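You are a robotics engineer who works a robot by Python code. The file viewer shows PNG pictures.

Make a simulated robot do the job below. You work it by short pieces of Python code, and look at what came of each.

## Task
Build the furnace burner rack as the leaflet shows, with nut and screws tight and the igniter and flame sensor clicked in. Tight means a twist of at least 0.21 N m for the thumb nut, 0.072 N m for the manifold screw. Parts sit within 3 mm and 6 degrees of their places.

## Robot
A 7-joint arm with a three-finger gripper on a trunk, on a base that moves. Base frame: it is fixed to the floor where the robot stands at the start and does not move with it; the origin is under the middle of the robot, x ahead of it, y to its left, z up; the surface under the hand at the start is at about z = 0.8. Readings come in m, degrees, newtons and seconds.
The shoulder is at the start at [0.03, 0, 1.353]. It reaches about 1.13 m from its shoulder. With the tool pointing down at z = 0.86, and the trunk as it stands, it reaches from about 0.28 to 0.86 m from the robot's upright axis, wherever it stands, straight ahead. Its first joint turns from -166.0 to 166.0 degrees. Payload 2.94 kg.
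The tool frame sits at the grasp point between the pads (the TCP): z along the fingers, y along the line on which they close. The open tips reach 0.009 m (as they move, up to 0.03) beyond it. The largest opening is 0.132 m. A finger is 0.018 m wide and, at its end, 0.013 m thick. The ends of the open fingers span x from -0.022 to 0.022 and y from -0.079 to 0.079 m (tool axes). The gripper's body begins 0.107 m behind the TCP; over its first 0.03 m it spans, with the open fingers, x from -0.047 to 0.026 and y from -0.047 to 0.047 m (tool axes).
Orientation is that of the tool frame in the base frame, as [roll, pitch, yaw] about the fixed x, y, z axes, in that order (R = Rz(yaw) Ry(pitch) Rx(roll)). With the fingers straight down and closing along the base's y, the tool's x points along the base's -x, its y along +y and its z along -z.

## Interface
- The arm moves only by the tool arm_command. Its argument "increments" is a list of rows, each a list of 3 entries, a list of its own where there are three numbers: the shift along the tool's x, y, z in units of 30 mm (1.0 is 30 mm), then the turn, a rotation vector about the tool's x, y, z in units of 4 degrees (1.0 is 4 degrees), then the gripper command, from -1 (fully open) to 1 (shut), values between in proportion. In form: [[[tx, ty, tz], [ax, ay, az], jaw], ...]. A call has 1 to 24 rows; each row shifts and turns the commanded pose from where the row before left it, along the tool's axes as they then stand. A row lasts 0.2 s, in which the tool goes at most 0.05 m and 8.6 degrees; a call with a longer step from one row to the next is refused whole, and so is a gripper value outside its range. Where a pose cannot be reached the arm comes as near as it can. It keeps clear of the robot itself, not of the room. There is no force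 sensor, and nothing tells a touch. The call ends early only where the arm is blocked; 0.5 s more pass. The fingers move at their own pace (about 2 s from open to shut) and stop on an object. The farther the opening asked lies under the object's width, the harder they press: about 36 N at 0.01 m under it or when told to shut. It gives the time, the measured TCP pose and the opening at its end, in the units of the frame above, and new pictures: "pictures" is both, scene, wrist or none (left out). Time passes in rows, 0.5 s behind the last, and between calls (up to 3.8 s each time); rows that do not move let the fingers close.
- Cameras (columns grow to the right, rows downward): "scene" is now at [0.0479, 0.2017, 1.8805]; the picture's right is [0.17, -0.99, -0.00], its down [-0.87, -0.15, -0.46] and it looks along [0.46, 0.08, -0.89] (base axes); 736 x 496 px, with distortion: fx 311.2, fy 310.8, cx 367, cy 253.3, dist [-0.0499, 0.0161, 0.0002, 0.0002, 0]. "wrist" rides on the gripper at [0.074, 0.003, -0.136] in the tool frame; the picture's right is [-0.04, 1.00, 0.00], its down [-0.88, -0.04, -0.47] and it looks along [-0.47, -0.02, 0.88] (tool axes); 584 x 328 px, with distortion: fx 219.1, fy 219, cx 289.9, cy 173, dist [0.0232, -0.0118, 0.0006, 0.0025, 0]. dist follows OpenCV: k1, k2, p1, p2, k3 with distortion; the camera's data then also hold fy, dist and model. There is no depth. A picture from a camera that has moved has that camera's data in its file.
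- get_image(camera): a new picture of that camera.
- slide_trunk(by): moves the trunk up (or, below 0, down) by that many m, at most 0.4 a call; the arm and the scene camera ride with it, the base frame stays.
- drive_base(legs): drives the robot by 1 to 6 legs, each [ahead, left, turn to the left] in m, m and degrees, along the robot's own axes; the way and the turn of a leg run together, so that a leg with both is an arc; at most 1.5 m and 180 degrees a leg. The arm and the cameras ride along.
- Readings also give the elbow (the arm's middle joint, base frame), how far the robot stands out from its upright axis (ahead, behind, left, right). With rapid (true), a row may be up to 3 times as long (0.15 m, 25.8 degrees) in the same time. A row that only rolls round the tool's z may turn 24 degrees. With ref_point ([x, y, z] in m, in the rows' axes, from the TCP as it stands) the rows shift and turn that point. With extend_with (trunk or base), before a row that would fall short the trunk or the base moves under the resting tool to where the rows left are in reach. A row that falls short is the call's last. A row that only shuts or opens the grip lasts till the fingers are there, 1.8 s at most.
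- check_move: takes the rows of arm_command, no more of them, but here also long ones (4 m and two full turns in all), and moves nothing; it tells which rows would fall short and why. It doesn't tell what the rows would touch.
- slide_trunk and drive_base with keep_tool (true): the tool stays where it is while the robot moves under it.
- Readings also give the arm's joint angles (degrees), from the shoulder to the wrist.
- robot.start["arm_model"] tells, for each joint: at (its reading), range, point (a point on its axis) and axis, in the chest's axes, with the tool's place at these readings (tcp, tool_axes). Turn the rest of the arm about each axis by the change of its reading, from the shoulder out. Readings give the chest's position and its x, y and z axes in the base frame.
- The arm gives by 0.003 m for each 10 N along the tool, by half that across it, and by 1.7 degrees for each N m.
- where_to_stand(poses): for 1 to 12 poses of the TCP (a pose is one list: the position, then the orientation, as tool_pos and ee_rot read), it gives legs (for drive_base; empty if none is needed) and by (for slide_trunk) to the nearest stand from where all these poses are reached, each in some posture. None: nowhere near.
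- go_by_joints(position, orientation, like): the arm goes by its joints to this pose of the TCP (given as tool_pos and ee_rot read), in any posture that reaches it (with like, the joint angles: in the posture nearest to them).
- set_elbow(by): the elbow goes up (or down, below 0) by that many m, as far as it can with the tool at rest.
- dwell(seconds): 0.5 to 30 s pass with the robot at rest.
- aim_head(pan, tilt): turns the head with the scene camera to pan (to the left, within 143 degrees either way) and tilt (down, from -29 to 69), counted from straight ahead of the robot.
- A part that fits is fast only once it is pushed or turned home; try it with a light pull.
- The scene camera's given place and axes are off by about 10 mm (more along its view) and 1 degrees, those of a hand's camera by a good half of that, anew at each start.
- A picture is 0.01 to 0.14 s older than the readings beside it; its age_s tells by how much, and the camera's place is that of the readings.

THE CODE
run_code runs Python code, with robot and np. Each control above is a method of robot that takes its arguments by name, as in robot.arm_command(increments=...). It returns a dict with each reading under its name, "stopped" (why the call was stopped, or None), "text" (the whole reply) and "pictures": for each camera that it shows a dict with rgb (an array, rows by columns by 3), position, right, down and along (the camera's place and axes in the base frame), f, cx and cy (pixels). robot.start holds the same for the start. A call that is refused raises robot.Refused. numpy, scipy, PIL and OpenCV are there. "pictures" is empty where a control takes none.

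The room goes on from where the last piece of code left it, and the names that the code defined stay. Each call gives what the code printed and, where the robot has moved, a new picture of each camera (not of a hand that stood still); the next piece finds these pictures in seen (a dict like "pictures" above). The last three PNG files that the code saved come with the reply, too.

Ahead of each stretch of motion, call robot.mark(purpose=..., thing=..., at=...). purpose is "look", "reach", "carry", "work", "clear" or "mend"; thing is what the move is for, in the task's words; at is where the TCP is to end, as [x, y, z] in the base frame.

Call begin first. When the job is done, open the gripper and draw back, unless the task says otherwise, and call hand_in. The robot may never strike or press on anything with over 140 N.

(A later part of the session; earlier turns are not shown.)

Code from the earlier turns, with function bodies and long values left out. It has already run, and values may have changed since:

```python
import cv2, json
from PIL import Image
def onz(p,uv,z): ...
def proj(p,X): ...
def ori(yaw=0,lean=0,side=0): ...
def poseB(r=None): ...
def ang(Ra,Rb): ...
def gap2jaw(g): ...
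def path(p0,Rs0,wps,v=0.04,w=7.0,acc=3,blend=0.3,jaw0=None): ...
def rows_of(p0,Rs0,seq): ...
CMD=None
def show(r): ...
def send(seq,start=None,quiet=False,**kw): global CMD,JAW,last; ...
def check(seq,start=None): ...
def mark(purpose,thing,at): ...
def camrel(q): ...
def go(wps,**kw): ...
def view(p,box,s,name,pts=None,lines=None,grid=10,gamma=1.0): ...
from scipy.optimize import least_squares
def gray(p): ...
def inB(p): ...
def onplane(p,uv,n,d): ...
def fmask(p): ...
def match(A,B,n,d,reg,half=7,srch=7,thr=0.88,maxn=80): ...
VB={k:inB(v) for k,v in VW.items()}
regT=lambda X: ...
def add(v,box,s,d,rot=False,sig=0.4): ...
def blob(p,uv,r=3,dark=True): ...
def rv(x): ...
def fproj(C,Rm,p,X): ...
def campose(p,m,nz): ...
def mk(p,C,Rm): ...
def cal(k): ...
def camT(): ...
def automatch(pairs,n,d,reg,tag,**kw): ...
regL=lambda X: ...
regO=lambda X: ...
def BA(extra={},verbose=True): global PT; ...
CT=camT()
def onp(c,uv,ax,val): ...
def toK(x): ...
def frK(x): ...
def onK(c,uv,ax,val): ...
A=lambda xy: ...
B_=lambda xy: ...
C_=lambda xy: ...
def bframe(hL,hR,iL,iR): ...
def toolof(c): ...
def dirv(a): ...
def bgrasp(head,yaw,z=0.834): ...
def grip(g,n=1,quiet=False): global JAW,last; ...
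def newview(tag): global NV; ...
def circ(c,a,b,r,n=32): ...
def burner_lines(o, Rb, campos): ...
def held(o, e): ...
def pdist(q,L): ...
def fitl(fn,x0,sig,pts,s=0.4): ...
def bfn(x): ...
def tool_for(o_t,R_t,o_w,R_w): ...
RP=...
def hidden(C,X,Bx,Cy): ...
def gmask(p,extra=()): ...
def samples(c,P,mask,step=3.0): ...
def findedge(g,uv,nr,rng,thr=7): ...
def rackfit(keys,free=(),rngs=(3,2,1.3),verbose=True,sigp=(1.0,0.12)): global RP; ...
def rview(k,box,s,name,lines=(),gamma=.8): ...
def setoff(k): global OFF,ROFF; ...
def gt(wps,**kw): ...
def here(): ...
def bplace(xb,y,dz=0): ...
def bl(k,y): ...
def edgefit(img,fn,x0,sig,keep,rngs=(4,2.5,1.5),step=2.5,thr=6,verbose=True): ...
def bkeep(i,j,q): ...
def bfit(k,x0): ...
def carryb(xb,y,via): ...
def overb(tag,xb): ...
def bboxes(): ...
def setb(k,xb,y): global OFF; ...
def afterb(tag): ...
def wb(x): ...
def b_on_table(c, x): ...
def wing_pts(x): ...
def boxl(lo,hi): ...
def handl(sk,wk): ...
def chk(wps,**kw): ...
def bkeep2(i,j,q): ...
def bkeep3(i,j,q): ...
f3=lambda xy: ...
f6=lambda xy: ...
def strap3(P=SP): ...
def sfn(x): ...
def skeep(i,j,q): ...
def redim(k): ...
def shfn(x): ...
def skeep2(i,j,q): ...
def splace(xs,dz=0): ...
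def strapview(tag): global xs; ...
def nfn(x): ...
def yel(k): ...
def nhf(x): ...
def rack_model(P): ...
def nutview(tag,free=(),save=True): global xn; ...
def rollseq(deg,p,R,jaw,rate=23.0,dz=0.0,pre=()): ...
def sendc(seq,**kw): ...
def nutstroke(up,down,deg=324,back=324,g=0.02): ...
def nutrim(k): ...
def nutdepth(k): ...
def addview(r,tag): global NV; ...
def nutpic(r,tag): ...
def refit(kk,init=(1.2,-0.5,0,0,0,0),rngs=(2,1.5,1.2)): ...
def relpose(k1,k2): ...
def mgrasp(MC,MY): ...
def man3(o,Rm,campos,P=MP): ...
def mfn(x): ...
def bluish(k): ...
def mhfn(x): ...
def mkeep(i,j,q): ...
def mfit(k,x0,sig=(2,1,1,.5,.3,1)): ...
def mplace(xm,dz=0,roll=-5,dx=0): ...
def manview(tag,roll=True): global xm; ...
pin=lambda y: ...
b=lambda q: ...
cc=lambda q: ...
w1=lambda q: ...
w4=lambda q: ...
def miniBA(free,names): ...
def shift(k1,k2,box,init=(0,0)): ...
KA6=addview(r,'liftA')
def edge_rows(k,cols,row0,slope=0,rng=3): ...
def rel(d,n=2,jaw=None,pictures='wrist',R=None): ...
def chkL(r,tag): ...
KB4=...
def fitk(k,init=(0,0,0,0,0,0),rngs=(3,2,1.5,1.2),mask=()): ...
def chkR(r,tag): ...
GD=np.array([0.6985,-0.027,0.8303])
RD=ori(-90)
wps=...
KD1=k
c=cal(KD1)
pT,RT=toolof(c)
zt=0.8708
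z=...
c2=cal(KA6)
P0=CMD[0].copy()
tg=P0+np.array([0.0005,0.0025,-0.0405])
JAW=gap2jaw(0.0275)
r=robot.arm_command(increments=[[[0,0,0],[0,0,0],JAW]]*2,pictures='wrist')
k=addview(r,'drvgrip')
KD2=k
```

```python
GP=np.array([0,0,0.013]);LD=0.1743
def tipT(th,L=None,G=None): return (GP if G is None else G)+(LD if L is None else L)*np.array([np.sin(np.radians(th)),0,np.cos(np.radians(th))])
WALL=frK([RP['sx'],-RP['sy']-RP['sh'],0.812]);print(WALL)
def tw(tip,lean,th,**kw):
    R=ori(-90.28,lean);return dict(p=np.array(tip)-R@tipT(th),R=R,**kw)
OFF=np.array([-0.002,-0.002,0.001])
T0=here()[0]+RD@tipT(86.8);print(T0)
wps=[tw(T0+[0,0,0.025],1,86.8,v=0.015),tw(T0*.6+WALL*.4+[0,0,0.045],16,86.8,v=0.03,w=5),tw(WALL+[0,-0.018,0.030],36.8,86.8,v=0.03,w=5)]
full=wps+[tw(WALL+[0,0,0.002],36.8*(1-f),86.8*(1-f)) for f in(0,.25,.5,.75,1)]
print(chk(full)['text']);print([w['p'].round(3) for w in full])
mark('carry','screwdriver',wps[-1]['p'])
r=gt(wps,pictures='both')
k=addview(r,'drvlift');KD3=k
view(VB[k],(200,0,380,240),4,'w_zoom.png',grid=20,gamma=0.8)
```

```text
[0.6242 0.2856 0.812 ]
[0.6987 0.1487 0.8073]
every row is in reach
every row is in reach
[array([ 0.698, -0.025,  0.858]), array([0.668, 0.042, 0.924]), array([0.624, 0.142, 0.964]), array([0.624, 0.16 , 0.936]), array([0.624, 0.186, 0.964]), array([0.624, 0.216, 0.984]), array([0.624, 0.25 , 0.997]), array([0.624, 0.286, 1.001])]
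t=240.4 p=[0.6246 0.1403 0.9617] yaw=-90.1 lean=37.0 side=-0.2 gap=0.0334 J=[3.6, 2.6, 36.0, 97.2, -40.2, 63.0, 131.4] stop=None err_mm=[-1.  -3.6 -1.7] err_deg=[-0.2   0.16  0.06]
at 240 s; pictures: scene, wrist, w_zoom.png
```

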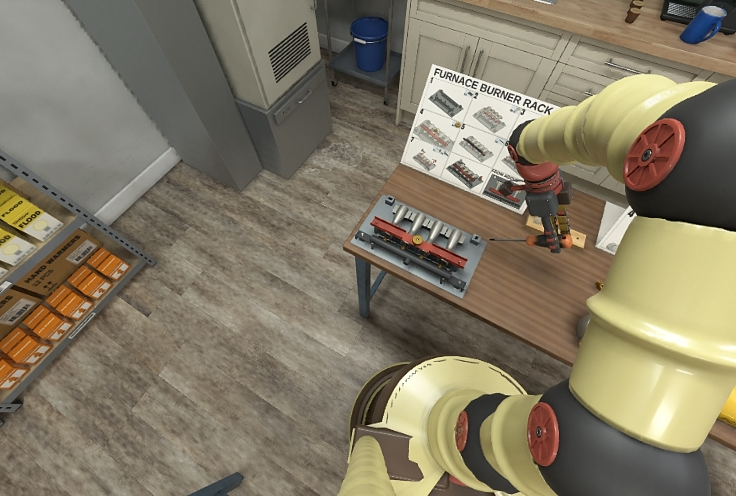

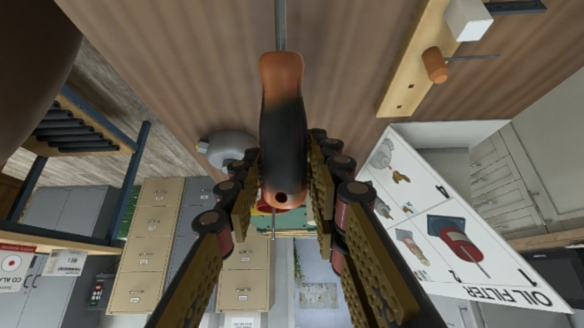

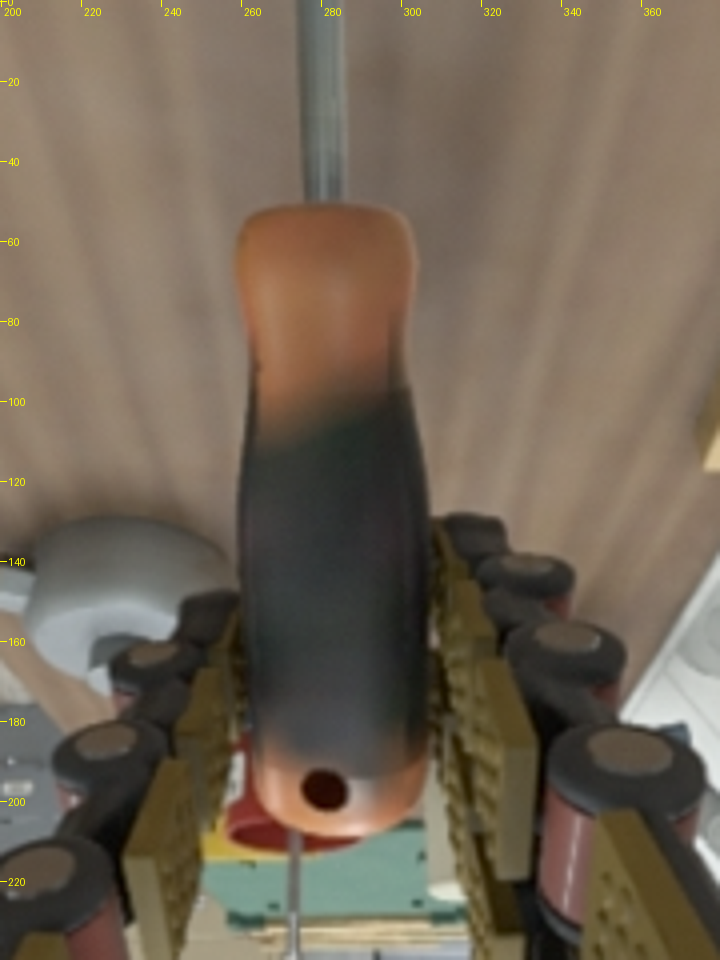

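```python
k=newview('drvlift2');KD3=k;s=cal('S'+k[1:])
pT,RT=here();tp=pT+RT@tipT(86.8);print(tp)
sk=[frK([RP['sx']+a*RP['sh'],-RP['sy']+b*RP['sh'],RP['sz']]) for a,b in[(-1,-1),(1,-1),(1,1),(-1,1),(-1,-1)]]
view(s,(455,215,585,275),8,'w_zoom.png',grid=10,gamma=0.8,pts=[proj(s,tp),proj(s,pT+RT@GP),proj(s,WALL)],lines=[proj(s,sk)])
```

```text
W78 cam-derived tool - cmd [-2.6 -2.3 -1.6] [-0.1   0.15 -0.05]
[0.6242 0.2676 0.842 ]
at 240 s; pictures: w_zoom.png
```

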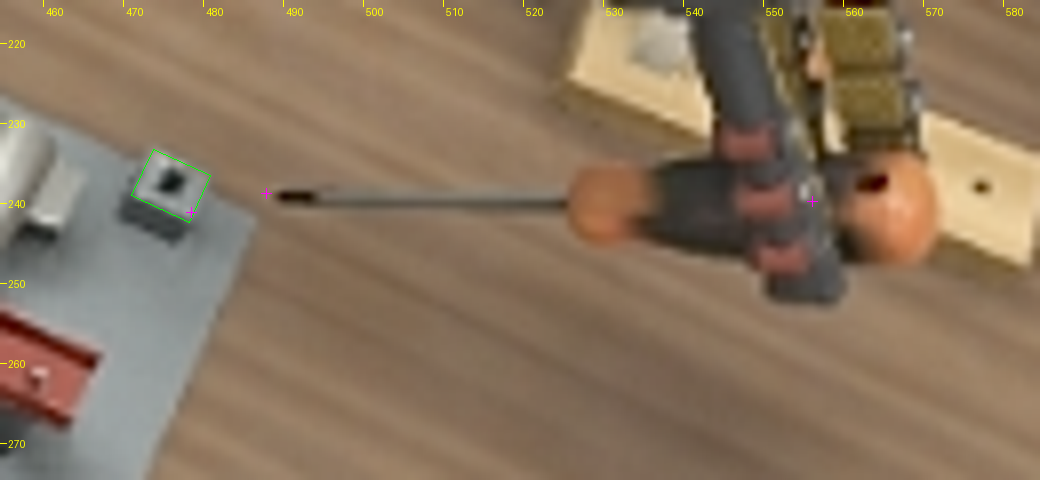

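```python
OFF=np.array([-0.002,-0.0022,-0.0005])
def piv(f,**kw):
    th=86.8*(1-f);lean=36.8*(1-f);psi=np.radians(th-lean);back=max(0,0.00265*np.cos(psi)-0.004*np.sin(psi))
    return tw(WALL+[0,-back,-0.001+0.004*f],lean,th,**kw)
wps=[tw(WALL+[0,-0.010,0.002],36.8,86.8,v=0.015),piv(0,v=0.007)]+[piv(f,v=0.014) for f in np.linspace(0,0.62,8)[1:]]
mark('work','screwdriver',piv(1)['p'])
r=gt(wps,acc=2,pictures='both')
k=addview(r,'piv1');KP1=k;c=cal(k);th=86.8*.38
view(c,(200,0,380,240),4,'w_zoom.png',grid=20,gamma=0.8,lines=[proj(CT,[tipT(th,-.03),tipT(th)])],pts=[proj(c,WALL)])
```

```text
t=243.0 p=[0.6242 0.2325 0.9935] yaw=-90.3 lean=14.1 side=0.1 gap=0.0315 J=[4.2, -1.4, 31.5, 96.7, -16.0, 57.8, 115.1] stop=None err_mm=[-1.8 -0.5  2.1] err_deg=[-0.12 -0.1   0.  ]
at 243 s; pictures: scene, wrist, w_zoom.png
```

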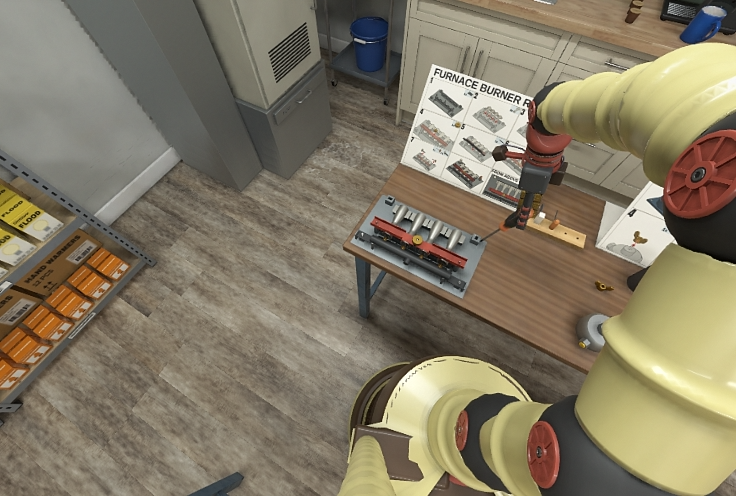

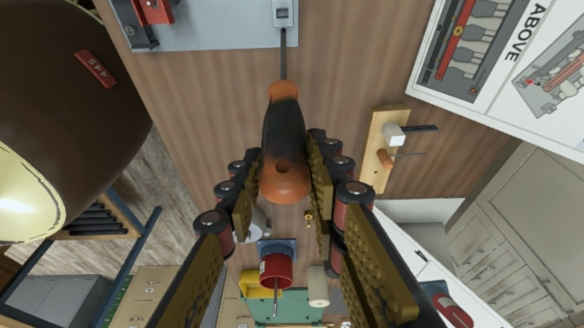

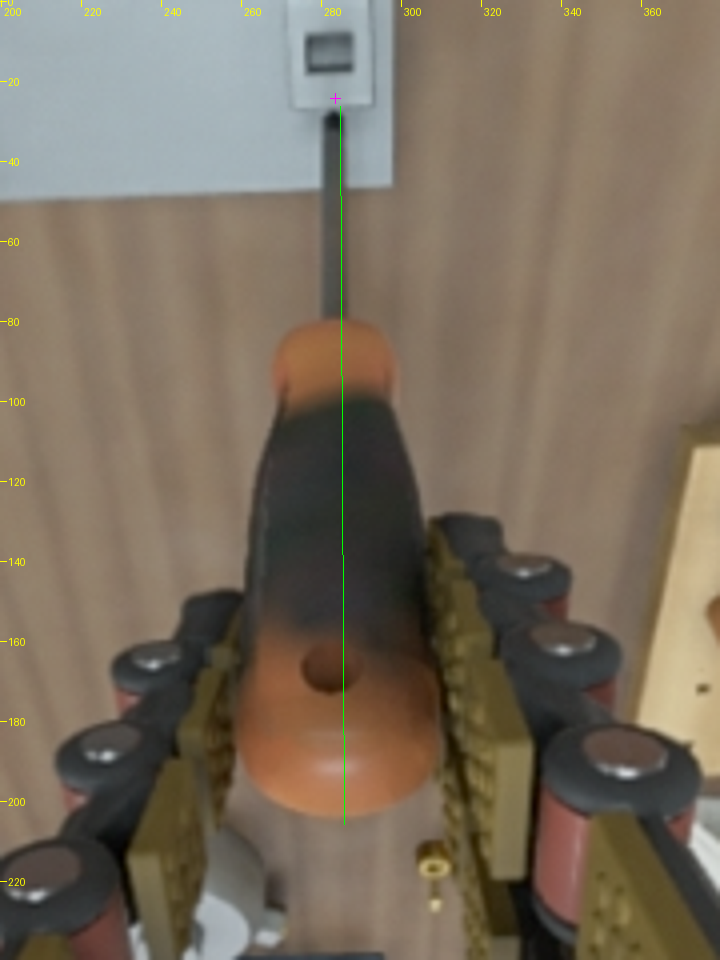

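```python
from scipy.interpolate import PchipInterpolator
PS=np.array([0,1,3,6,10,20,32,45,55,65,75,82,90,96,101,104,105])/1000.
PR=np.array([6,10.5,13.5,15.5,16.3,16.6,16.7,16.7,16.4,14.8,12.8,12.2,13,13.5,12.5,10,6])/1000.
DL=0.2060;RSH=0.0028
def dprof(PS_,PR_):
    t=np.r_[0,np.cumsum(np.hypot(np.diff(PS_),np.diff(PR_)))];tt=np.interp(np.linspace(0,len(t)-1,(len(t)-1)*8+1),np.arange(len(t)),t)
    fs=PchipInterpolator(t,PS_);fr=PchipInterpolator(t,PR_)
    s=fs(tt);r=fr(tt);ns=-fr(tt,1);nr=fs(tt,1)
    s2=np.linspace(0.106,DL-0.005,40)
    return np.r_[s,s2],np.r_[r,np.full(40,RSH)],np.r_[ns,np.zeros(40)],np.r_[nr+1e-9,np.ones(40)]
def dframe(x):
    # x: tipx,tipy,tipz (mm, tool), theta(deg about y), phi (deg about x)
    th,ph=np.radians(x[3:5]);d=np.array([np.sin(th)*np.cos(ph),np.sin(ph),np.cos(th)*np.cos(ph)]);e2=np.array([0,1,0])-d*d[1];e2/=np.linalg.norm(e2);e1=np.cross(e2,d)
    return np.array(x[:3])/1000-DL*d,d,e1,e2
def dcontour(C,o,d,e1,e2,P):
    s,r,ns,nr=P;out=[]
    w=o+s[:,None]*d-C;a=w@e1;b=w@e2;cc=-(r+(w@d)*ns/nr);h=np.hypot(a,b);ok=np.abs(cc)<h
    for i in np.where(ok)[0]:
        for sg in(1,-1):out.append((i,np.arctan2(b[i],a[i])+sg*np.arccos(cc[i]/h[i])))
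    # fill in end caps
    for i in np.where(ok[:-1]!=ok[1:])[0]:
        j=i if ok[i] else i+1;f0=np.arctan2(b[j],a[j]);ac=np.arccos(cc[j]/h[j])
        if ac>np.pi/2:f0+=np.pi;ac=np.pi-ac
        for u in np.linspace(-1,1,9)[1:-1]:out.append((j,f0+u*ac))
    return np.array(out)
def dpts(o,d,e1,e2,P,I):
    s,r,ns,nr=P;i=I[:,0].astype(int);rad=np.outer(np.cos(I[:,1]),e1)+np.outer(np.sin(I[:,1]),e2);n=rad*nr[i,None]+np.outer(ns[i],d)
    return o+np.outer(s[i],d)+rad*r[i,None],n/np.linalg.norm(n,axis=1,keepdims=True)
def dmask(c,o,d,e1,e2,P):
    m=np.zeros((328*4,584*4),np.uint8);s,r,_,_=P;prev=None
    for i in range(len(s)):
        q=(proj(c,circ(o+s[i]*d,e1,e2,r[i],24))+.5)*4-.5
        if prev is not None and np.abs(q).max()<6000:cv2.fillConvexPoly(m,cv2.convexHull(np.r_[q,prev].round().astype(np.int32)),1)
        prev=q
    return m
def cedge(img,uv,nr,rng):
    from scipy.ndimage import map_coordinates,gaussian_filter
    im=gaussian_filter(img.astype(float),(.5,.5,0));t=np.arange(-rng-.5,rng+.51,.25);X=uv[:,None,:]+t[None,:,None]*nr[:,None,:]
    V=np.stack([map_coordinates(im[...,ch],[X[...,1],X[...,0]],order=1,mode='nearest') for ch in range(3)],-1)
    G=np.linalg.norm(V[:,4:]-V[:,:-4],axis=2);t=t[2:-2];Gw=G*np.exp(-(t/rng)**2*.5);j=Gw.argmax(1);ok=(j>0)&(j<len(t)-1);j=np.clip(j,1,len(t)-2);n=np.arange(len(j))
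    a,b,c_=G[n,j-1],G[n,j],G[n,j+1];off=np.clip(.5*(a-c_)/np.minimum(a-2*b+c_,-1e-6),-1,1)*.25
    return uv+(t[j]+off)[:,None]*nr,ok&(b>8),b
def dsamples(c,fr,P,img,rng,keep=None):
    I=dcontour(np.array(c['position']),*fr,P);X,n=dpts(*fr,P,I);uv=proj(c,X);nr=proj(c,X+n*1e-4)-uv;nr/=np.linalg.norm(nr,axis=1,keepdims=True)
    m=dmask(c,*fr,P);t=uv+nr*.9;ok=(t[:,0]>3)&(t[:,0]<580)&(t[:,1]>3)&(t[:,1]<324);ok[ok]&=m[((t[ok,1]+.5)*4).astype(int),((t[ok,0]+.5)*4).astype(int)]==0
    if keep is not None: ok&=keep(uv)
    I,uv,nr=I[ok],uv[ok],nr[ok];q,ok,st=cedge(img,uv,nr,rng);return I[ok],q[ok],nr[ok],np.clip(st[ok]/25,.3,1)
def dfit(k,x0,sig=(8,4,8,3,2),rngs=(4,2.5,1.5,1.2),keep=None,extra=None,name='w_zoom.png',box=(235,0,335,220),sc=5):
    x0=np.array(x0,float);x=x0.copy();P=dprof(PS,PR);img=VB[k]['rgb'];sig=np.array(sig,float)
    for rng in rngs:
        I,q,nr,w=dsamples(CT,dframe(x),P,img,rng,keep)
        def res(x,raw=False):
            e=((proj(CT,dpts(*dframe(x),P,I)[0])-q)*nr).sum(1)
            if raw:return e
            e=e/.35;return np.r_[.5*w*e/np.sqrt(1+e*e/3),(x-x0)/sig,extra(x) if extra else []]
        s=least_squares(res,x,method='lm');x=s.x
    o,d,_,_=dframe(x);print('tip',x.round(2),'sd',np.sqrt(np.diag(np.linalg.inv(s.jac.T@s.jac))).round(2),'butt',(o*1000).round(1),'med',np.median(np.abs(res(x,True))).round(2),len(I))
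    if name:
        uv=proj(CT,dpts(*dframe(x),P,I)[0]);tg=np.c_[nr[:,1],-nr[:,0]]*.15
        view(img,box,sc,name,gamma=.7,lines=[np.array([a-t,a+t]) for a,t in zip(uv,tg)],pts=[proj(CT,x[:3]/1000)])
    return x
# calibrate the profile on the two pictures with the known grasp and the hover picture
xg=np.r_[tipT(86.8)*1000,86.8,0];xh=xg+[2.5,0.5,40.5,0,0]
for it,rng in enumerate((4,2.5,1.5,1.2)):
    P=dprof(PS,PR);D=[dsamples(CT,dframe(x),P,VB[kk]['rgb'],rng) for kk,x in((KD2,xg),(KD3,xg),(KD1,xh))]
    if it==0:PS0,PR0,xg0=PS.copy(),PR.copy(),xg.copy();z=np.zeros(17+4+5+2+1)
    def unp(z):
        ps=PS0+np.interp(PS0,[0,.02,.09,.105],z[17:21])/1000;x=xg0+z[21:26];return ps,PR0+z[:17]/1000,x,x+[2.5+z[26],0.5+z[27],40.5,0,0]
    def res(z):
        ps,pr,a,b=unp(z);P=dprof(ps,pr);out=[]
        for (I,q,nr,w),x in zip(D,(a,a,b)):
            e=((proj(CT,dpts(*dframe(x),P,I)[0])-q)*nr).sum(1)/.35;out.append(.5*w*e/np.sqrt(1+e*e/3))
        return np.r_[np.concatenate(out),z[:17]/1.0,np.diff(z[:17])/.6,z[17:21]/1.5,z[21:26]/[.5,2,1.0,.3,1],z[26:28]/.7,z[28]]
    z=least_squares(res,z,method='lm').x;PS,PR,xg,xh=unp(z)
print((PS*1000).round(1),(PR*1000).round(1),xg.round(2),z[26:28])
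dfit(KD3,xg,name='r.png')
xp=dfit(KP1,np.r_[tipT(33)*1000,33,0]+[0,-2,0,0,-.7],rngs=(6,4,2.5,1.5,1.2))
```

```text
[  0.9   1.8   3.7   6.5  10.3  19.7  31.9  45.1  55.2  65.3  75.5  82.6  90.7  95.5  99.4 101.8 102.6] [ 6.  10.4 13.7 16.1 16.6 16.5 16.4 16.4 16.3 15.  13.  12.  12.8 13.  12.1  9.8  5.8] [173.85   0.75  23.56  86.96   0.56] [0.2114 0.5957]
tip [173.54   0.85  26.71  86.13   0.7 ] sd [0.15 0.27 2.77 0.9  0.11] butt [-32.   -1.7  12.8] med 0.29 221
tip [ 98.5   -1.88 160.69  31.73  -0.35] sd [1.3  0.16 0.68 0.62 0.07] butt [ -9.8  -0.6 -14.5] med 0.29 278
at 243 s; pictures: r.png, w_zoom.png
```

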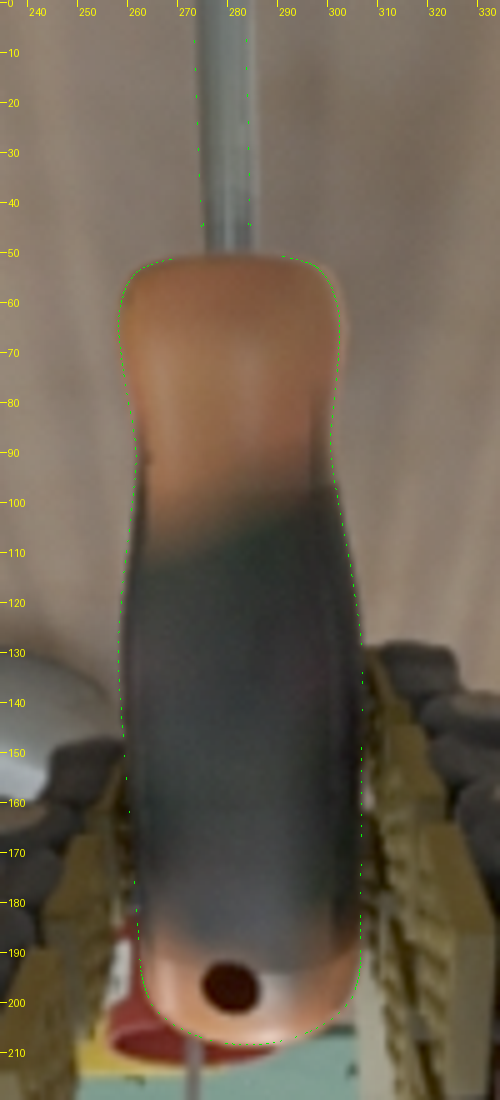

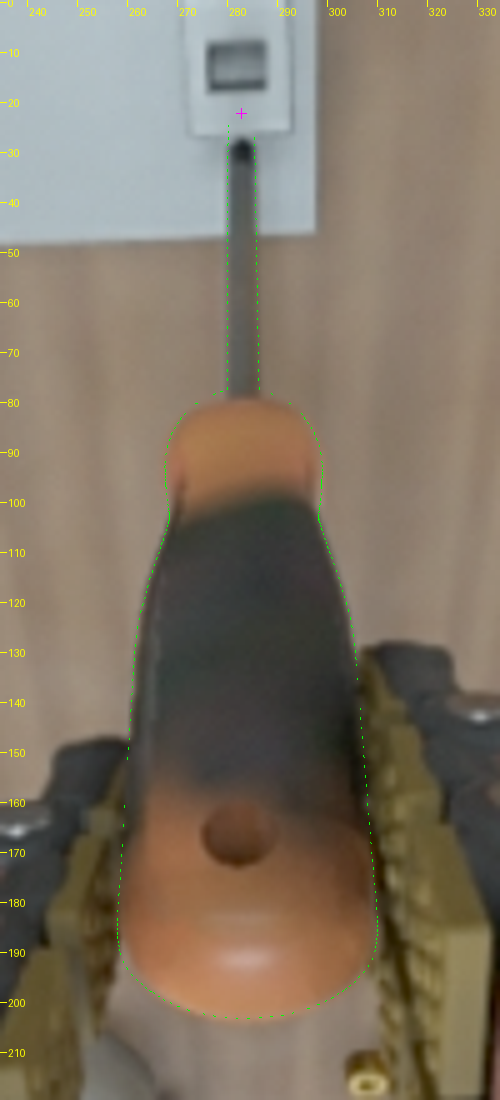

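```python
def hole_of(k,uv,r=9):
    a=VB[k]['rgb'].astype(float);g=a[...,0];x0,y0=int(uv[0]),int(uv[1]);t=np.linspace(0,2*np.pi,32,endpoint=False);nr=np.c_[np.cos(t),np.sin(t)]
    c0=np.array(uv[:2],float);ax=np.array(uv[2:],float)
    for it in range(3):
        q,ok,st=cedge(a,c0+nr*ax,nr,2);q=q[ok]
        s=least_squares(lambda p:np.linalg.norm((q-p[:2])/p[2:],axis=1)-1,np.r_[c0,ax],loss='soft_l1',f_scale=.04);c0,ax=s.x[:2],s.x[2:]
    return c0,ax
h2,a2=hole_of(KD2,(280.6,197,6,5.5));h3,a3=hole_of(KD3,(280.6,197,6,5.5));hp,ap=hole_of(KP1,(282.3,166.6,7.5,5.6));print(h2,a2,h3,a3,hp,ap)
o,d,e1,e2=dframe(xg)
Xh=onplane(CT,[h2],e1,e1@o+0.0155)[0][0];HOLE=np.array([(Xh-o)@d,(Xh-o)@e1,(Xh-o)@e2]);print('hole in driver frame',HOLE*1000)
def hpos(x): o,d,e1,e2=dframe(x);return o+HOLE[0]*d+HOLE[1]*e1+HOLE[2]*e2
def hw(x): o,d,e1,e2=dframe(x);h=hpos(x);return np.linalg.norm(proj(CT,h+e2*.004)-proj(CT,h-e2*.004))/2
HW=a2[0]/hw(xg);print(HW, 'pred width',hw(xp)*HW,proj(CT,hpos(xp)))
ex=lambda x:np.r_[(proj(CT,hpos(x))[1]-hp[1])/.3,(proj(CT,x[:3]/1000)-[282.8,26])/[.5,.7],(hw(x)*HW-ap[0])/.15]
xp=dfit(KP1,xp,extra=ex,keep=lambda uv:(uv[:,1]<192)&((uv[:,1]>88)|((uv[:,1]<75)&(uv[:,1]>32))));print(ex(xp).round(1))
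VB[KP1]['mask']=[[(255,20),(315,20),(315,210),(255,210)]];c=fitk(KP1,mask=VB[KP1]['mask']);pT,RT=toolof(c);print(toK(pT+RT@xp[:3]/1000))
```

```text
[280.5746 197.2849] [6.0573 5.3287] [280.7115 197.2655] [6.028  5.2473] [282.2978 166.5696] [7.6711 6.2789]
hole in driver frame [14.4208 15.5    -2.686 ]
1.0360899885757926 pred width 7.012810622931118 [278.1973 166.9411]
tip [ 95.35  -1.96 160.55  30.19  -0.42] sd [0.53 0.15 0.48 0.24 0.06] butt [ -8.2  -0.5 -17.5] med 0.29 208
[-0.   0.2 -0.2 -3.3]
W79 80 med 0.1 nz [ 0.91 -0.05  0.66 -0.    0.    0.07] ('tool-cmd', array([-0.3, -2.5,  1.4]), array([-0.01, -0.2 ,  0.07]))
[ 0.1145 -0.1524  0.8139]
at 243 s; pictures: w_zoom.png
```

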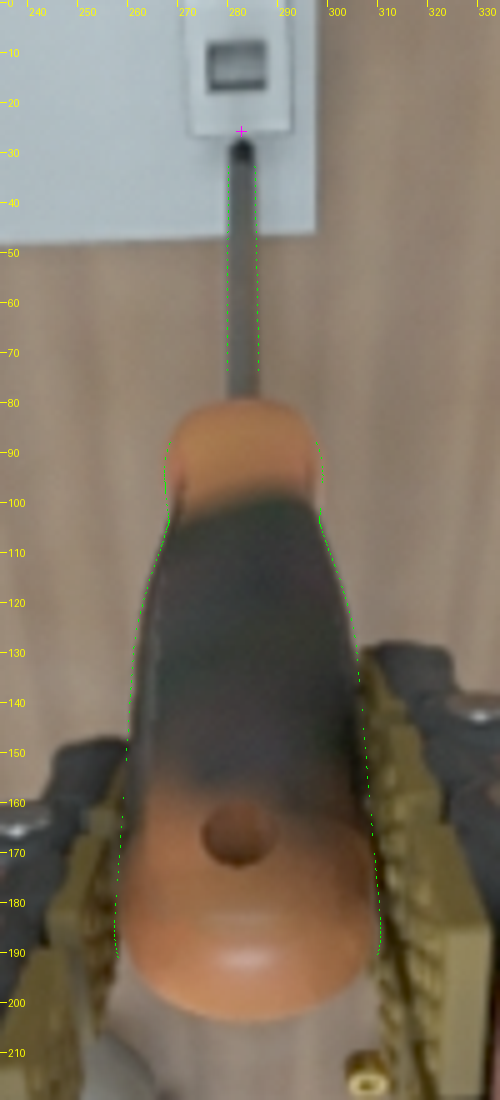

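```python
k=newview('piv1b');KP1b=k;s=cal('S'+k[1:])
pT,RT=toolof(cal(KP1))
def dlines(c,x,pT,RT):
    o,d,e1,e2=dframe(x);fr=(pT+RT@o,RT@d,RT@e1,RT@e2);P=dprof(PS,PR);I=dcontour(np.array(c['position']),*fr,P);uv=proj(c,dpts(*fr,P,I)[0]);return [np.array([a,a+.05]) for a in uv]
th=[proj(s,[pT+RT@np.array(q) for q in[(-.009,-.029,-.05),(-.009,-.029,.028),(.009,-.029,.028),(.009,-.029,-.05)]])]
view(s,(465,185,545,250),13,'w_zoom.png',grid=10,gamma=0.7,lines=dlines(s,xp,pT,RT)+th,pts=[proj(s,pT+RT@xp[:3]/1000)])
view(s,(465,185,545,250),13,'r.png',grid=10,gamma=0.7)
a=view(VB[KP1],(250,140,320,210),7,None,gamma=.6,lines=[hp+ap*circ([0,0],[1,0],[0,1],1)]);b=view(VB[KD3],(250,150,320,220),7,None,gamma=.6)
im=Image.new('RGB',(980,490));im.paste(a,(0,0));im.paste(b,(490,0));im.save('w_zoom2.png')
```

```text
W80 cam-derived tool - cmd [-1.3 -2.4  0.7] [-0.01 -0.2  -0.  ]
at 243 s; pictures: w_zoom.png, r.png, w_zoom2.png
```

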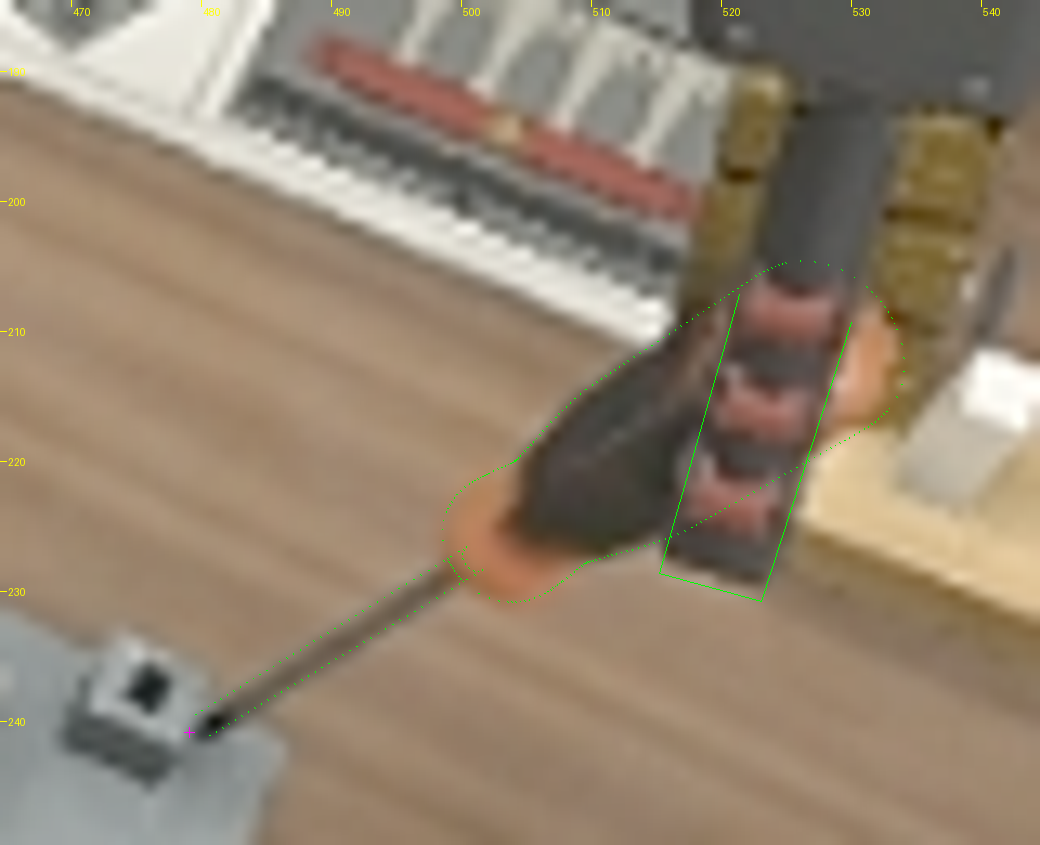

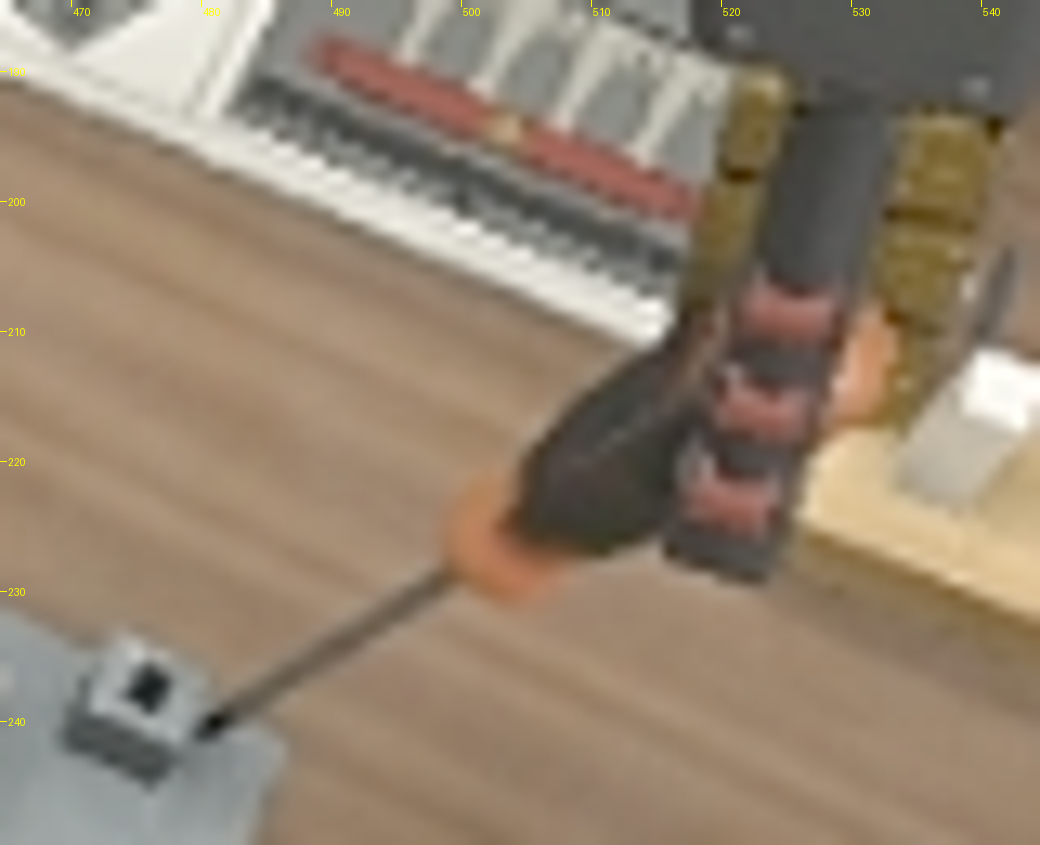

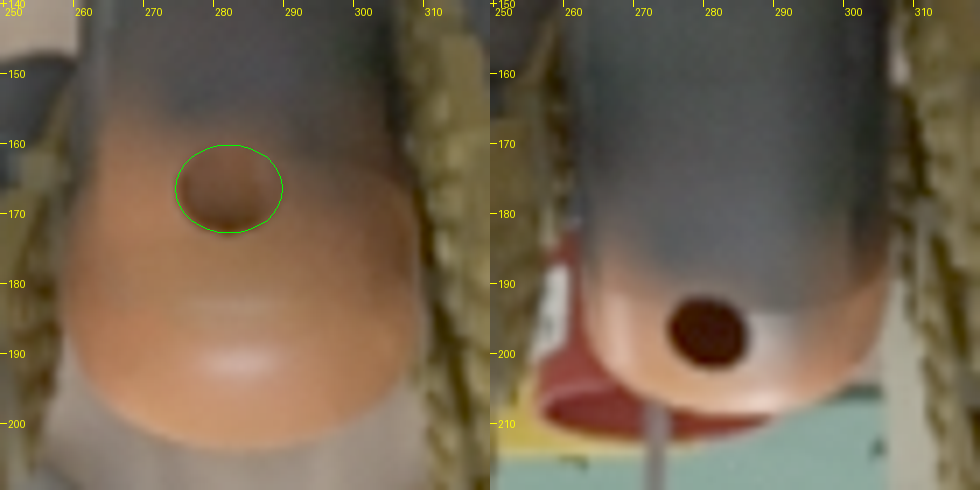

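```python
pT,RT=toolof(cal(KP1));o,d,_,_=dframe(xp);dw=RT@d;dw[0]=0;dw/=np.linalg.norm(dw);print(dw)
P0=CMD[0].copy();Rr=CMD[1].copy()
p1=P0+np.array([0,0.001,-0.0107]);p2=p1+dw*0.027;p3=p2-dw*0.0045+np.array([0,0,0.003])
mark('work','screwdriver',p3+OFF)
r=go([dict(p=p1,v=0.007),dict(p=p2,v=0.007),dict(p=p2,n=1),dict(p=p3,v=0.007)],acc=1,pictures='both')
k=addview(r,'deep');KP2=k
view(VB[k],(200,0,380,260),4,'w_zoom.png',grid=20,gamma=0.8)
```

```text
[ 0.      0.2789 -0.9603]
t=244.7 p=[0.6248 0.2386 0.9642] yaw=-90.2 lean=14.0 side=0.1 gap=0.0311 J=[3.4, 0.4, 33.1, 96.6, -16.5, 54.8, 116.8] stop=None err_mm=[-1.2 -1.7  2.1] err_deg=[-0.02 -0.1   0.1 ]
at 245 s; pictures: scene, wrist, w_zoom.png
```

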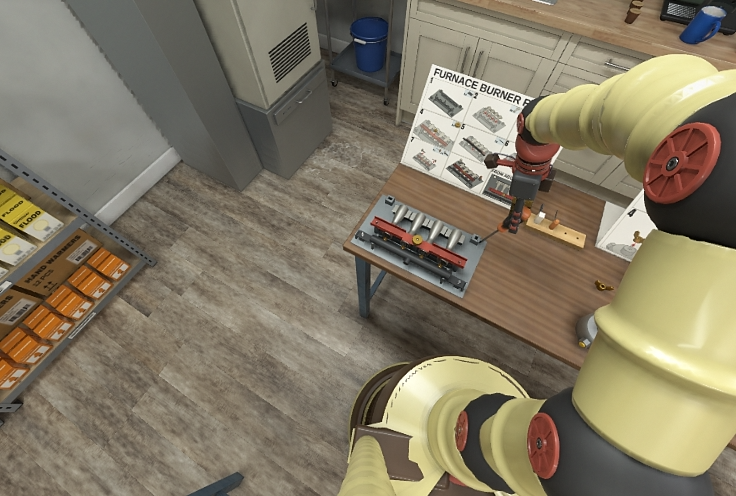

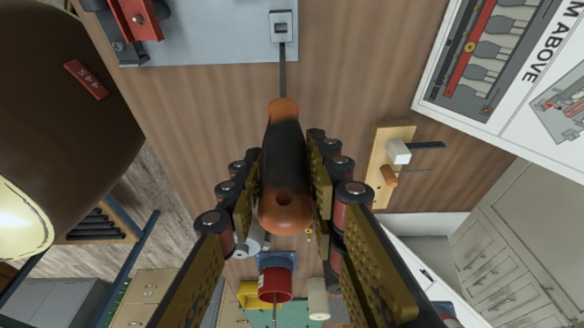

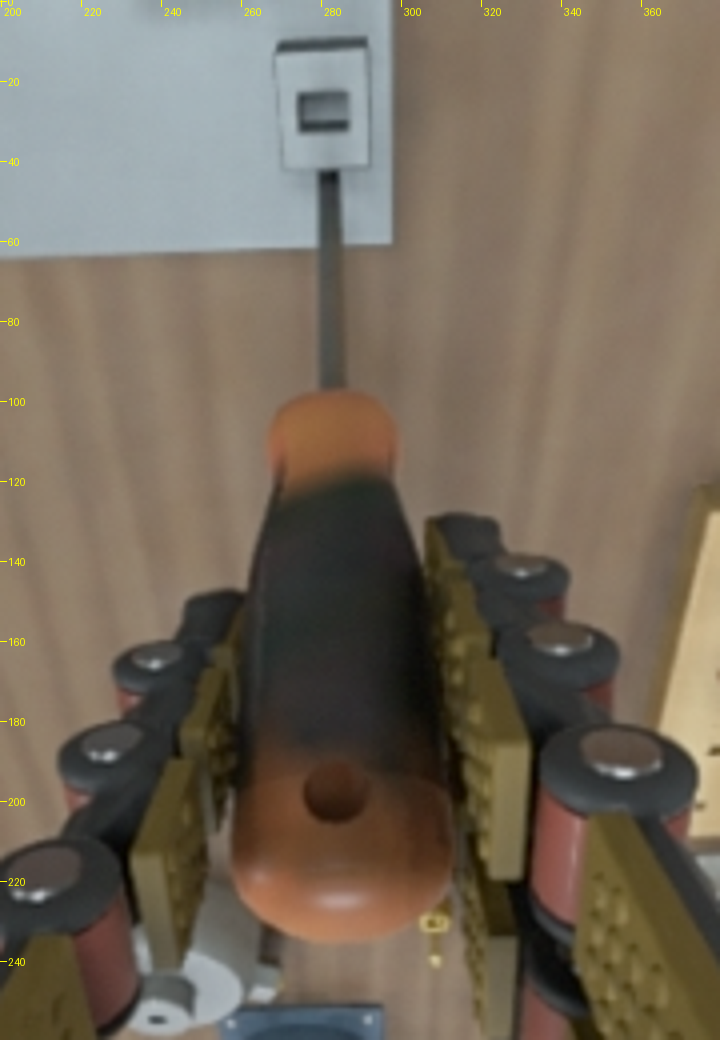

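```python
hq,aq=hole_of(KP2,(283.5,197.5,8,7.5));print(hq,aq)
c=fitk(KP2,mask=[[(255,40),(320,40),(320,240),(255,240)]]);pT,RT=toolof(c)
def tipK(x): return toK(pT+RT@x[:3]/1000)
ex=lambda x:np.r_[(proj(CT,hpos(x))[1]-hq[1])/.3,(tipK(x)[1]+0.1525)/.0007,(hw(x)*HW-aq[0])/.3]
x0=xp.copy();x0[:3]-=dframe(xp)[1]*23
xq=dfit(KP2,x0,extra=ex,keep=lambda uv:(uv[:,1]<222)&((uv[:,1]>106)|((uv[:,1]<93)&(uv[:,1]>47))),box=(235,20,335,250),sc=4.5);print(ex(xq).round(1),tipK(xq))
print('hole y',[ (onz(CT,[h],hpos(x)[2])[1]*1000).round(2) for h,x in((h2,xg),(hp,xp),(hq,xq))])
k=newview('deepb');s=cal('S'+k[1:])
th=[proj(s,[pT+RT@np.array(q) for q in[(-.009,-.029,-.05),(-.009,-.029,.028),(.009,-.029,.028),(.009,-.029,-.05)]])]
view(s,(465,190,545,255),13,'r.png',grid=10,gamma=0.7,lines=dlines(s,xq,pT,RT)+th,pts=[proj(s,pT+RT@xq[:3]/1000)])
```

```text
[283.3734 197.8157] [8.1923 7.6765]
W81 114 med 0.14 nz [ 0.26 -0.84 -0.99 -0.03 -0.04  0.01] ('tool-cmd', array([ 0.4, -2.5,  0.9]), array([ 0.02, -0.22,  0.07]))
tip [ 84.32  -3.13 145.31  30.24  -0.9 ] sd [0.62 0.15 0.44 0.31 0.07] butt [-19.4   0.1 -32.6] med 0.27 195
[-0.4  0.6 -1.8] [ 0.114  -0.1521  0.8016]
hole y [np.float64(-3.8), np.float64(-0.84), np.float64(-0.32)]
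W82 cam-derived tool - cmd [ 0.  -1.6  1.8] [ 0.05 -0.18  0.06]
at 245 s; pictures: w_zoom.png, r.png
```

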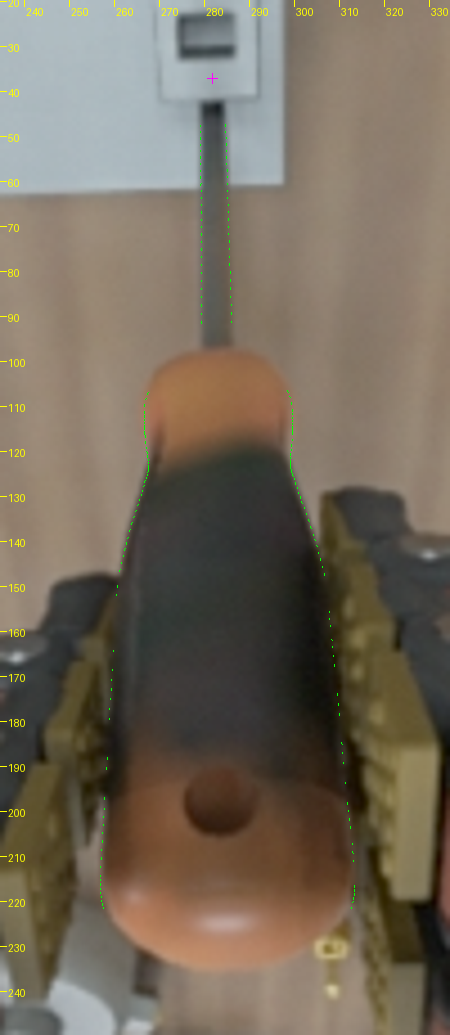

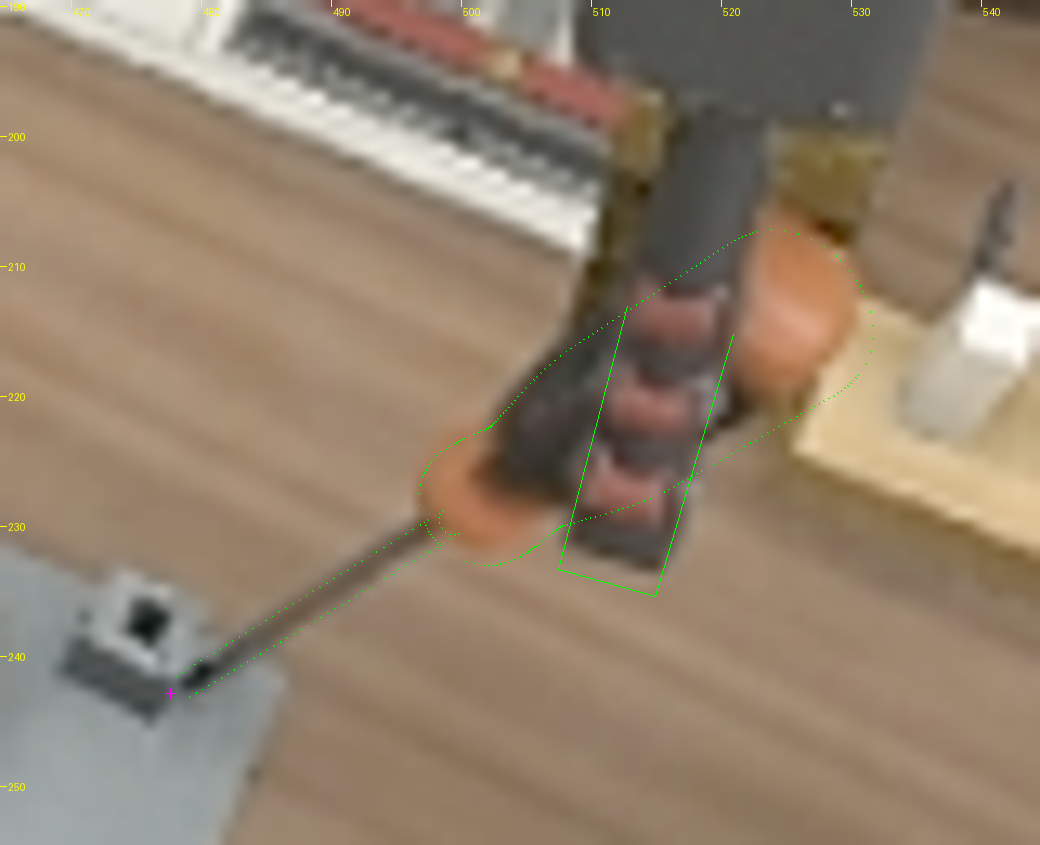

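```python
PR_round=PR.copy();HOLE[2]=0
for sc_ in (0.97,0.95,0.93):
    PR=PR_round*np.interp(PS,[0,.06,.08,.11],[sc_,sc_,(1+sc_)/2,(1+sc_)/2])
    ex=lambda x:np.r_[(proj(CT,hpos(x))[1]-hq[1])/.3,(tipK(x)[1]+0.1525)/.0007,(hw(x)*HW-aq[0])/.3]
    xq=dfit(KP2,xq,extra=ex,keep=lambda uv:(uv[:,1]<222)&((uv[:,1]>106)|((uv[:,1]<93)&(uv[:,1]>47))),name=None);print(sc_,ex(xq).round(1),tipK(xq))
    if sc_==0.95: keepx,keepP=xq.copy(),PR.copy()
xq,PR=keepx,keepP
xq2=dfit(KP2,xq,extra=ex,keep=lambda uv:(uv[:,1]>47),box=(235,20,335,250),sc=4.5);print(tipK(xq2))
```

```text
tip [ 84.04  -2.95 143.64  29.58  -0.83] sd [0.61 0.15 0.42 0.3  0.07] butt [-17.6   0.  -35.5] med 0.24 197
0.97 [-0.5  0.8 -1.1] [ 0.1141 -0.152   0.8033]
tip [ 83.76  -2.88 142.58  29.08  -0.83] sd [0.61 0.15 0.42 0.29 0.07] butt [-16.4   0.1 -37.4] med 0.22 193
0.95 [-0.5  0.7 -0.6] [ 0.1142 -0.152   0.8044]
tip [ 83.42  -2.82 141.48  28.56  -0.82] sd [0.6  0.15 0.41 0.28 0.06] butt [-15.    0.1 -39.4] med 0.22 187
0.93 [-0.5  0.7 -0. ] [ 0.1143 -0.152   0.8055]
tip [ 84.27  -2.9  143.27  29.49  -0.81] sd [0.52 0.15 0.34 0.23 0.06] butt [-17.1   0.  -36. ] med 0.26 244
[ 0.1142 -0.1516  0.8036]
at 245 s; pictures: w_zoom.png
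```

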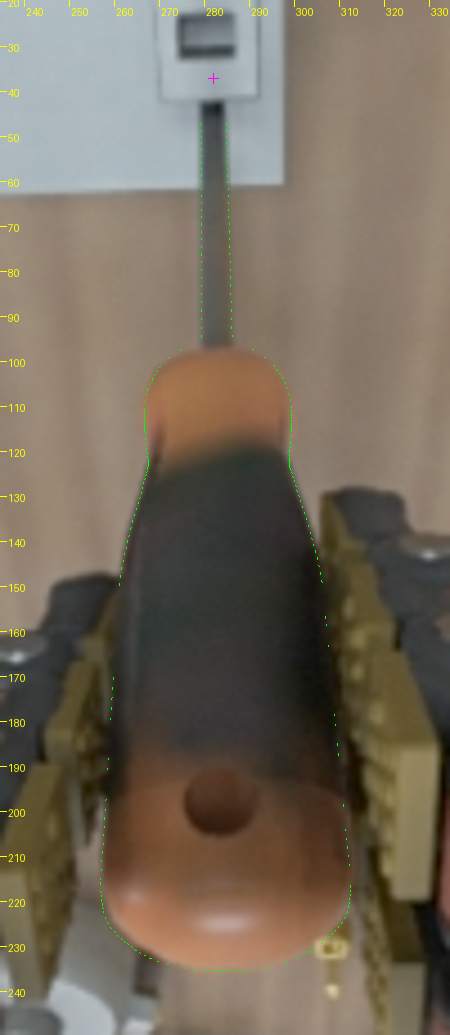

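```python
setoff(KP2);ROFF=np.eye(3);print(OFF)
GP=np.array([0,0,-0.009]);LD=0.173
def piv2(th,z,**kw):
    lean=13.8*th/29;psi=np.radians(th-lean);back=max(0,0.0028*np.cos(psi)-0.004*np.sin(psi))
    w=tw([WALL[0],WALL[1]-back,z],lean,th,**kw);w['p'][0]=WALL[0]+0.002;return w
print(here()[0],piv2(29,.805)['p'])
wps=[piv2(t,z,v=0.012) for t,z in((26,.809),(20,.811),(14,.812),(9,.8125),(4,.813))]
mark('work','screwdriver',wps[-1]['p'])
r=gt(wps,acc=2,pictures='both')
k=addview(r,'piv2');KP3=k
view(VB[k],(220,70,360,250),5.5,'w_zoom.png',grid=10,gamma=0.8,pts=[proj(CT,tipT(4)),proj(CT,tipT(0))])
```

```text
[ 0.0004 -0.0025  0.0009]
[0.6263 0.2378 0.963 ] [0.6262 0.2365 0.9632]
t=246.2 p=[0.6247 0.2751 0.9767] yaw=-90.5 lean=2.0 side=0.1 gap=0.0311 J=[5.4, -1.6, 32.2, 97.3, -2.5, 52.3, 106.5] stop=None err_mm=[-1.1 -3.8  0.7] err_deg=[-0.1  -0.1  -0.22]
at 246 s; pictures: scene, wrist, w_zoom.png
```

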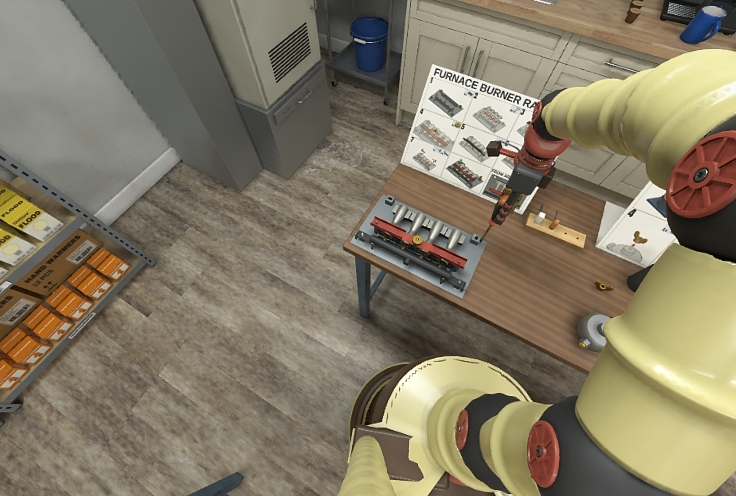

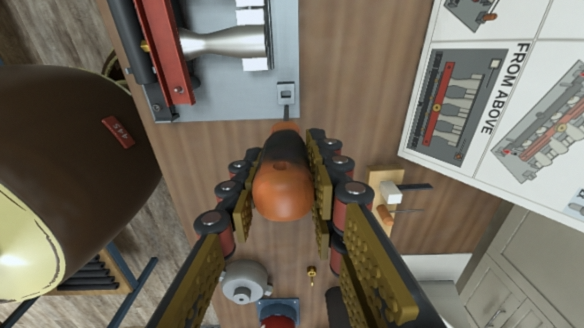

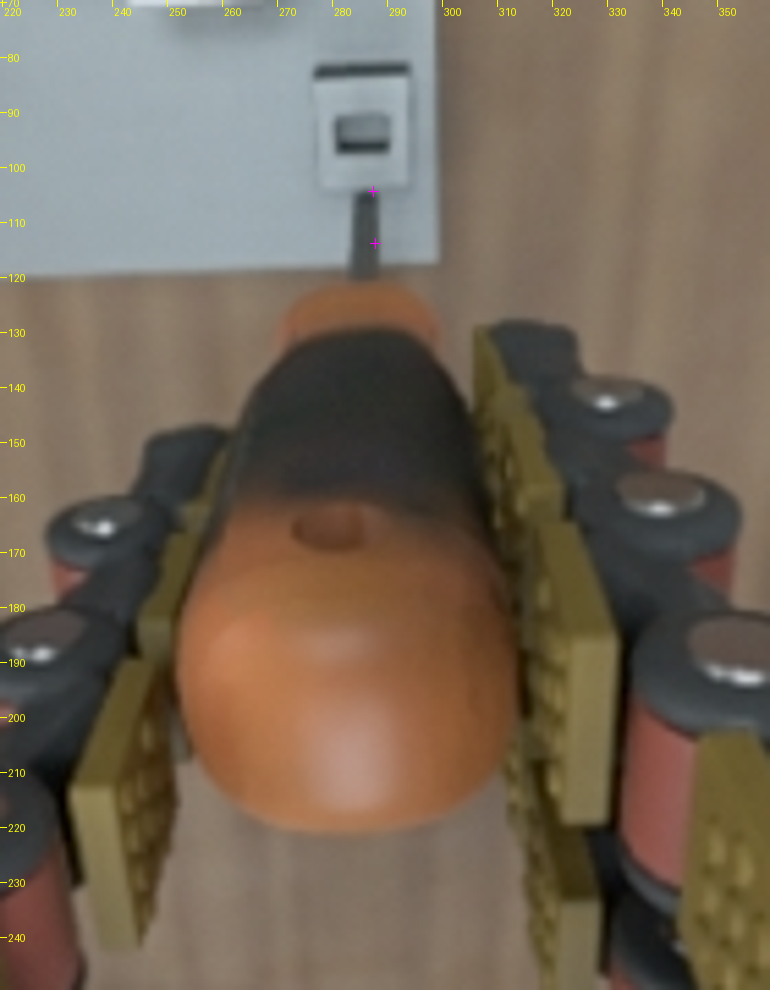

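```python
c=fitk(KP3,mask=[[(250,102),(320,102),(320,240),(250,240)]]);pT,RT=toolof(c)
hq,aq=hole_of(KP3,(280.3,165.3,8,4.3));print(hq,aq)
ex=lambda x:np.r_[(proj(CT,hpos(x))[1]-hq[1])/.5,(tipK(x)[1]+0.1536)/.0007]
x0=np.r_[tipT(4)*1000,4,-.5]+[0,-2,0,0,0]
xr=dfit(KP3,x0,extra=ex,keep=lambda uv:(uv[:,1]>107),rngs=(6,4,2.5,1.5,1.2),box=(235,90,335,230),sc=7);print(ex(xr).round(1),tipK(xr))
k=newview('piv2b');s=cal('S'+k[1:])
th=[proj(s,[pT+RT@np.array(q) for q in[(-.009,-.029,-.05),(-.009,-.029,.028),(.009,-.029,.028),(.009,-.029,-.05)]])]
view(s,(460,180,530,250),13,'r.png',grid=10,gamma=0.7,lines=dlines(s,xr,pT,RT)+th,pts=[proj(s,pT+RT@xr[:3]/1000)])
```

```text
W83 136 med 0.2 nz [ 0.55 -0.31  0.06  0.05 -0.06 -0.09] ('tool-cmd', array([-1.5, -4.1,  0.7]), array([ 0.02, -0.15, -0.23]))
[281.1625 165.1193] [9.1089 4.8318]
tip [ 13.79  -1.63 161.22   2.09  -0.64] sd [0.61 0.17 0.7  0.23 0.07] butt [  6.3   0.7 -44.6] med 0.26 142
[-0.5  0.3] [ 0.1132 -0.1534  0.8152]
W84 cam-derived tool - cmd [-2.  -3.9  0.8] [-0.03 -0.1  -0.14]
at 246 s; pictures: w_zoom.png, r.png
```

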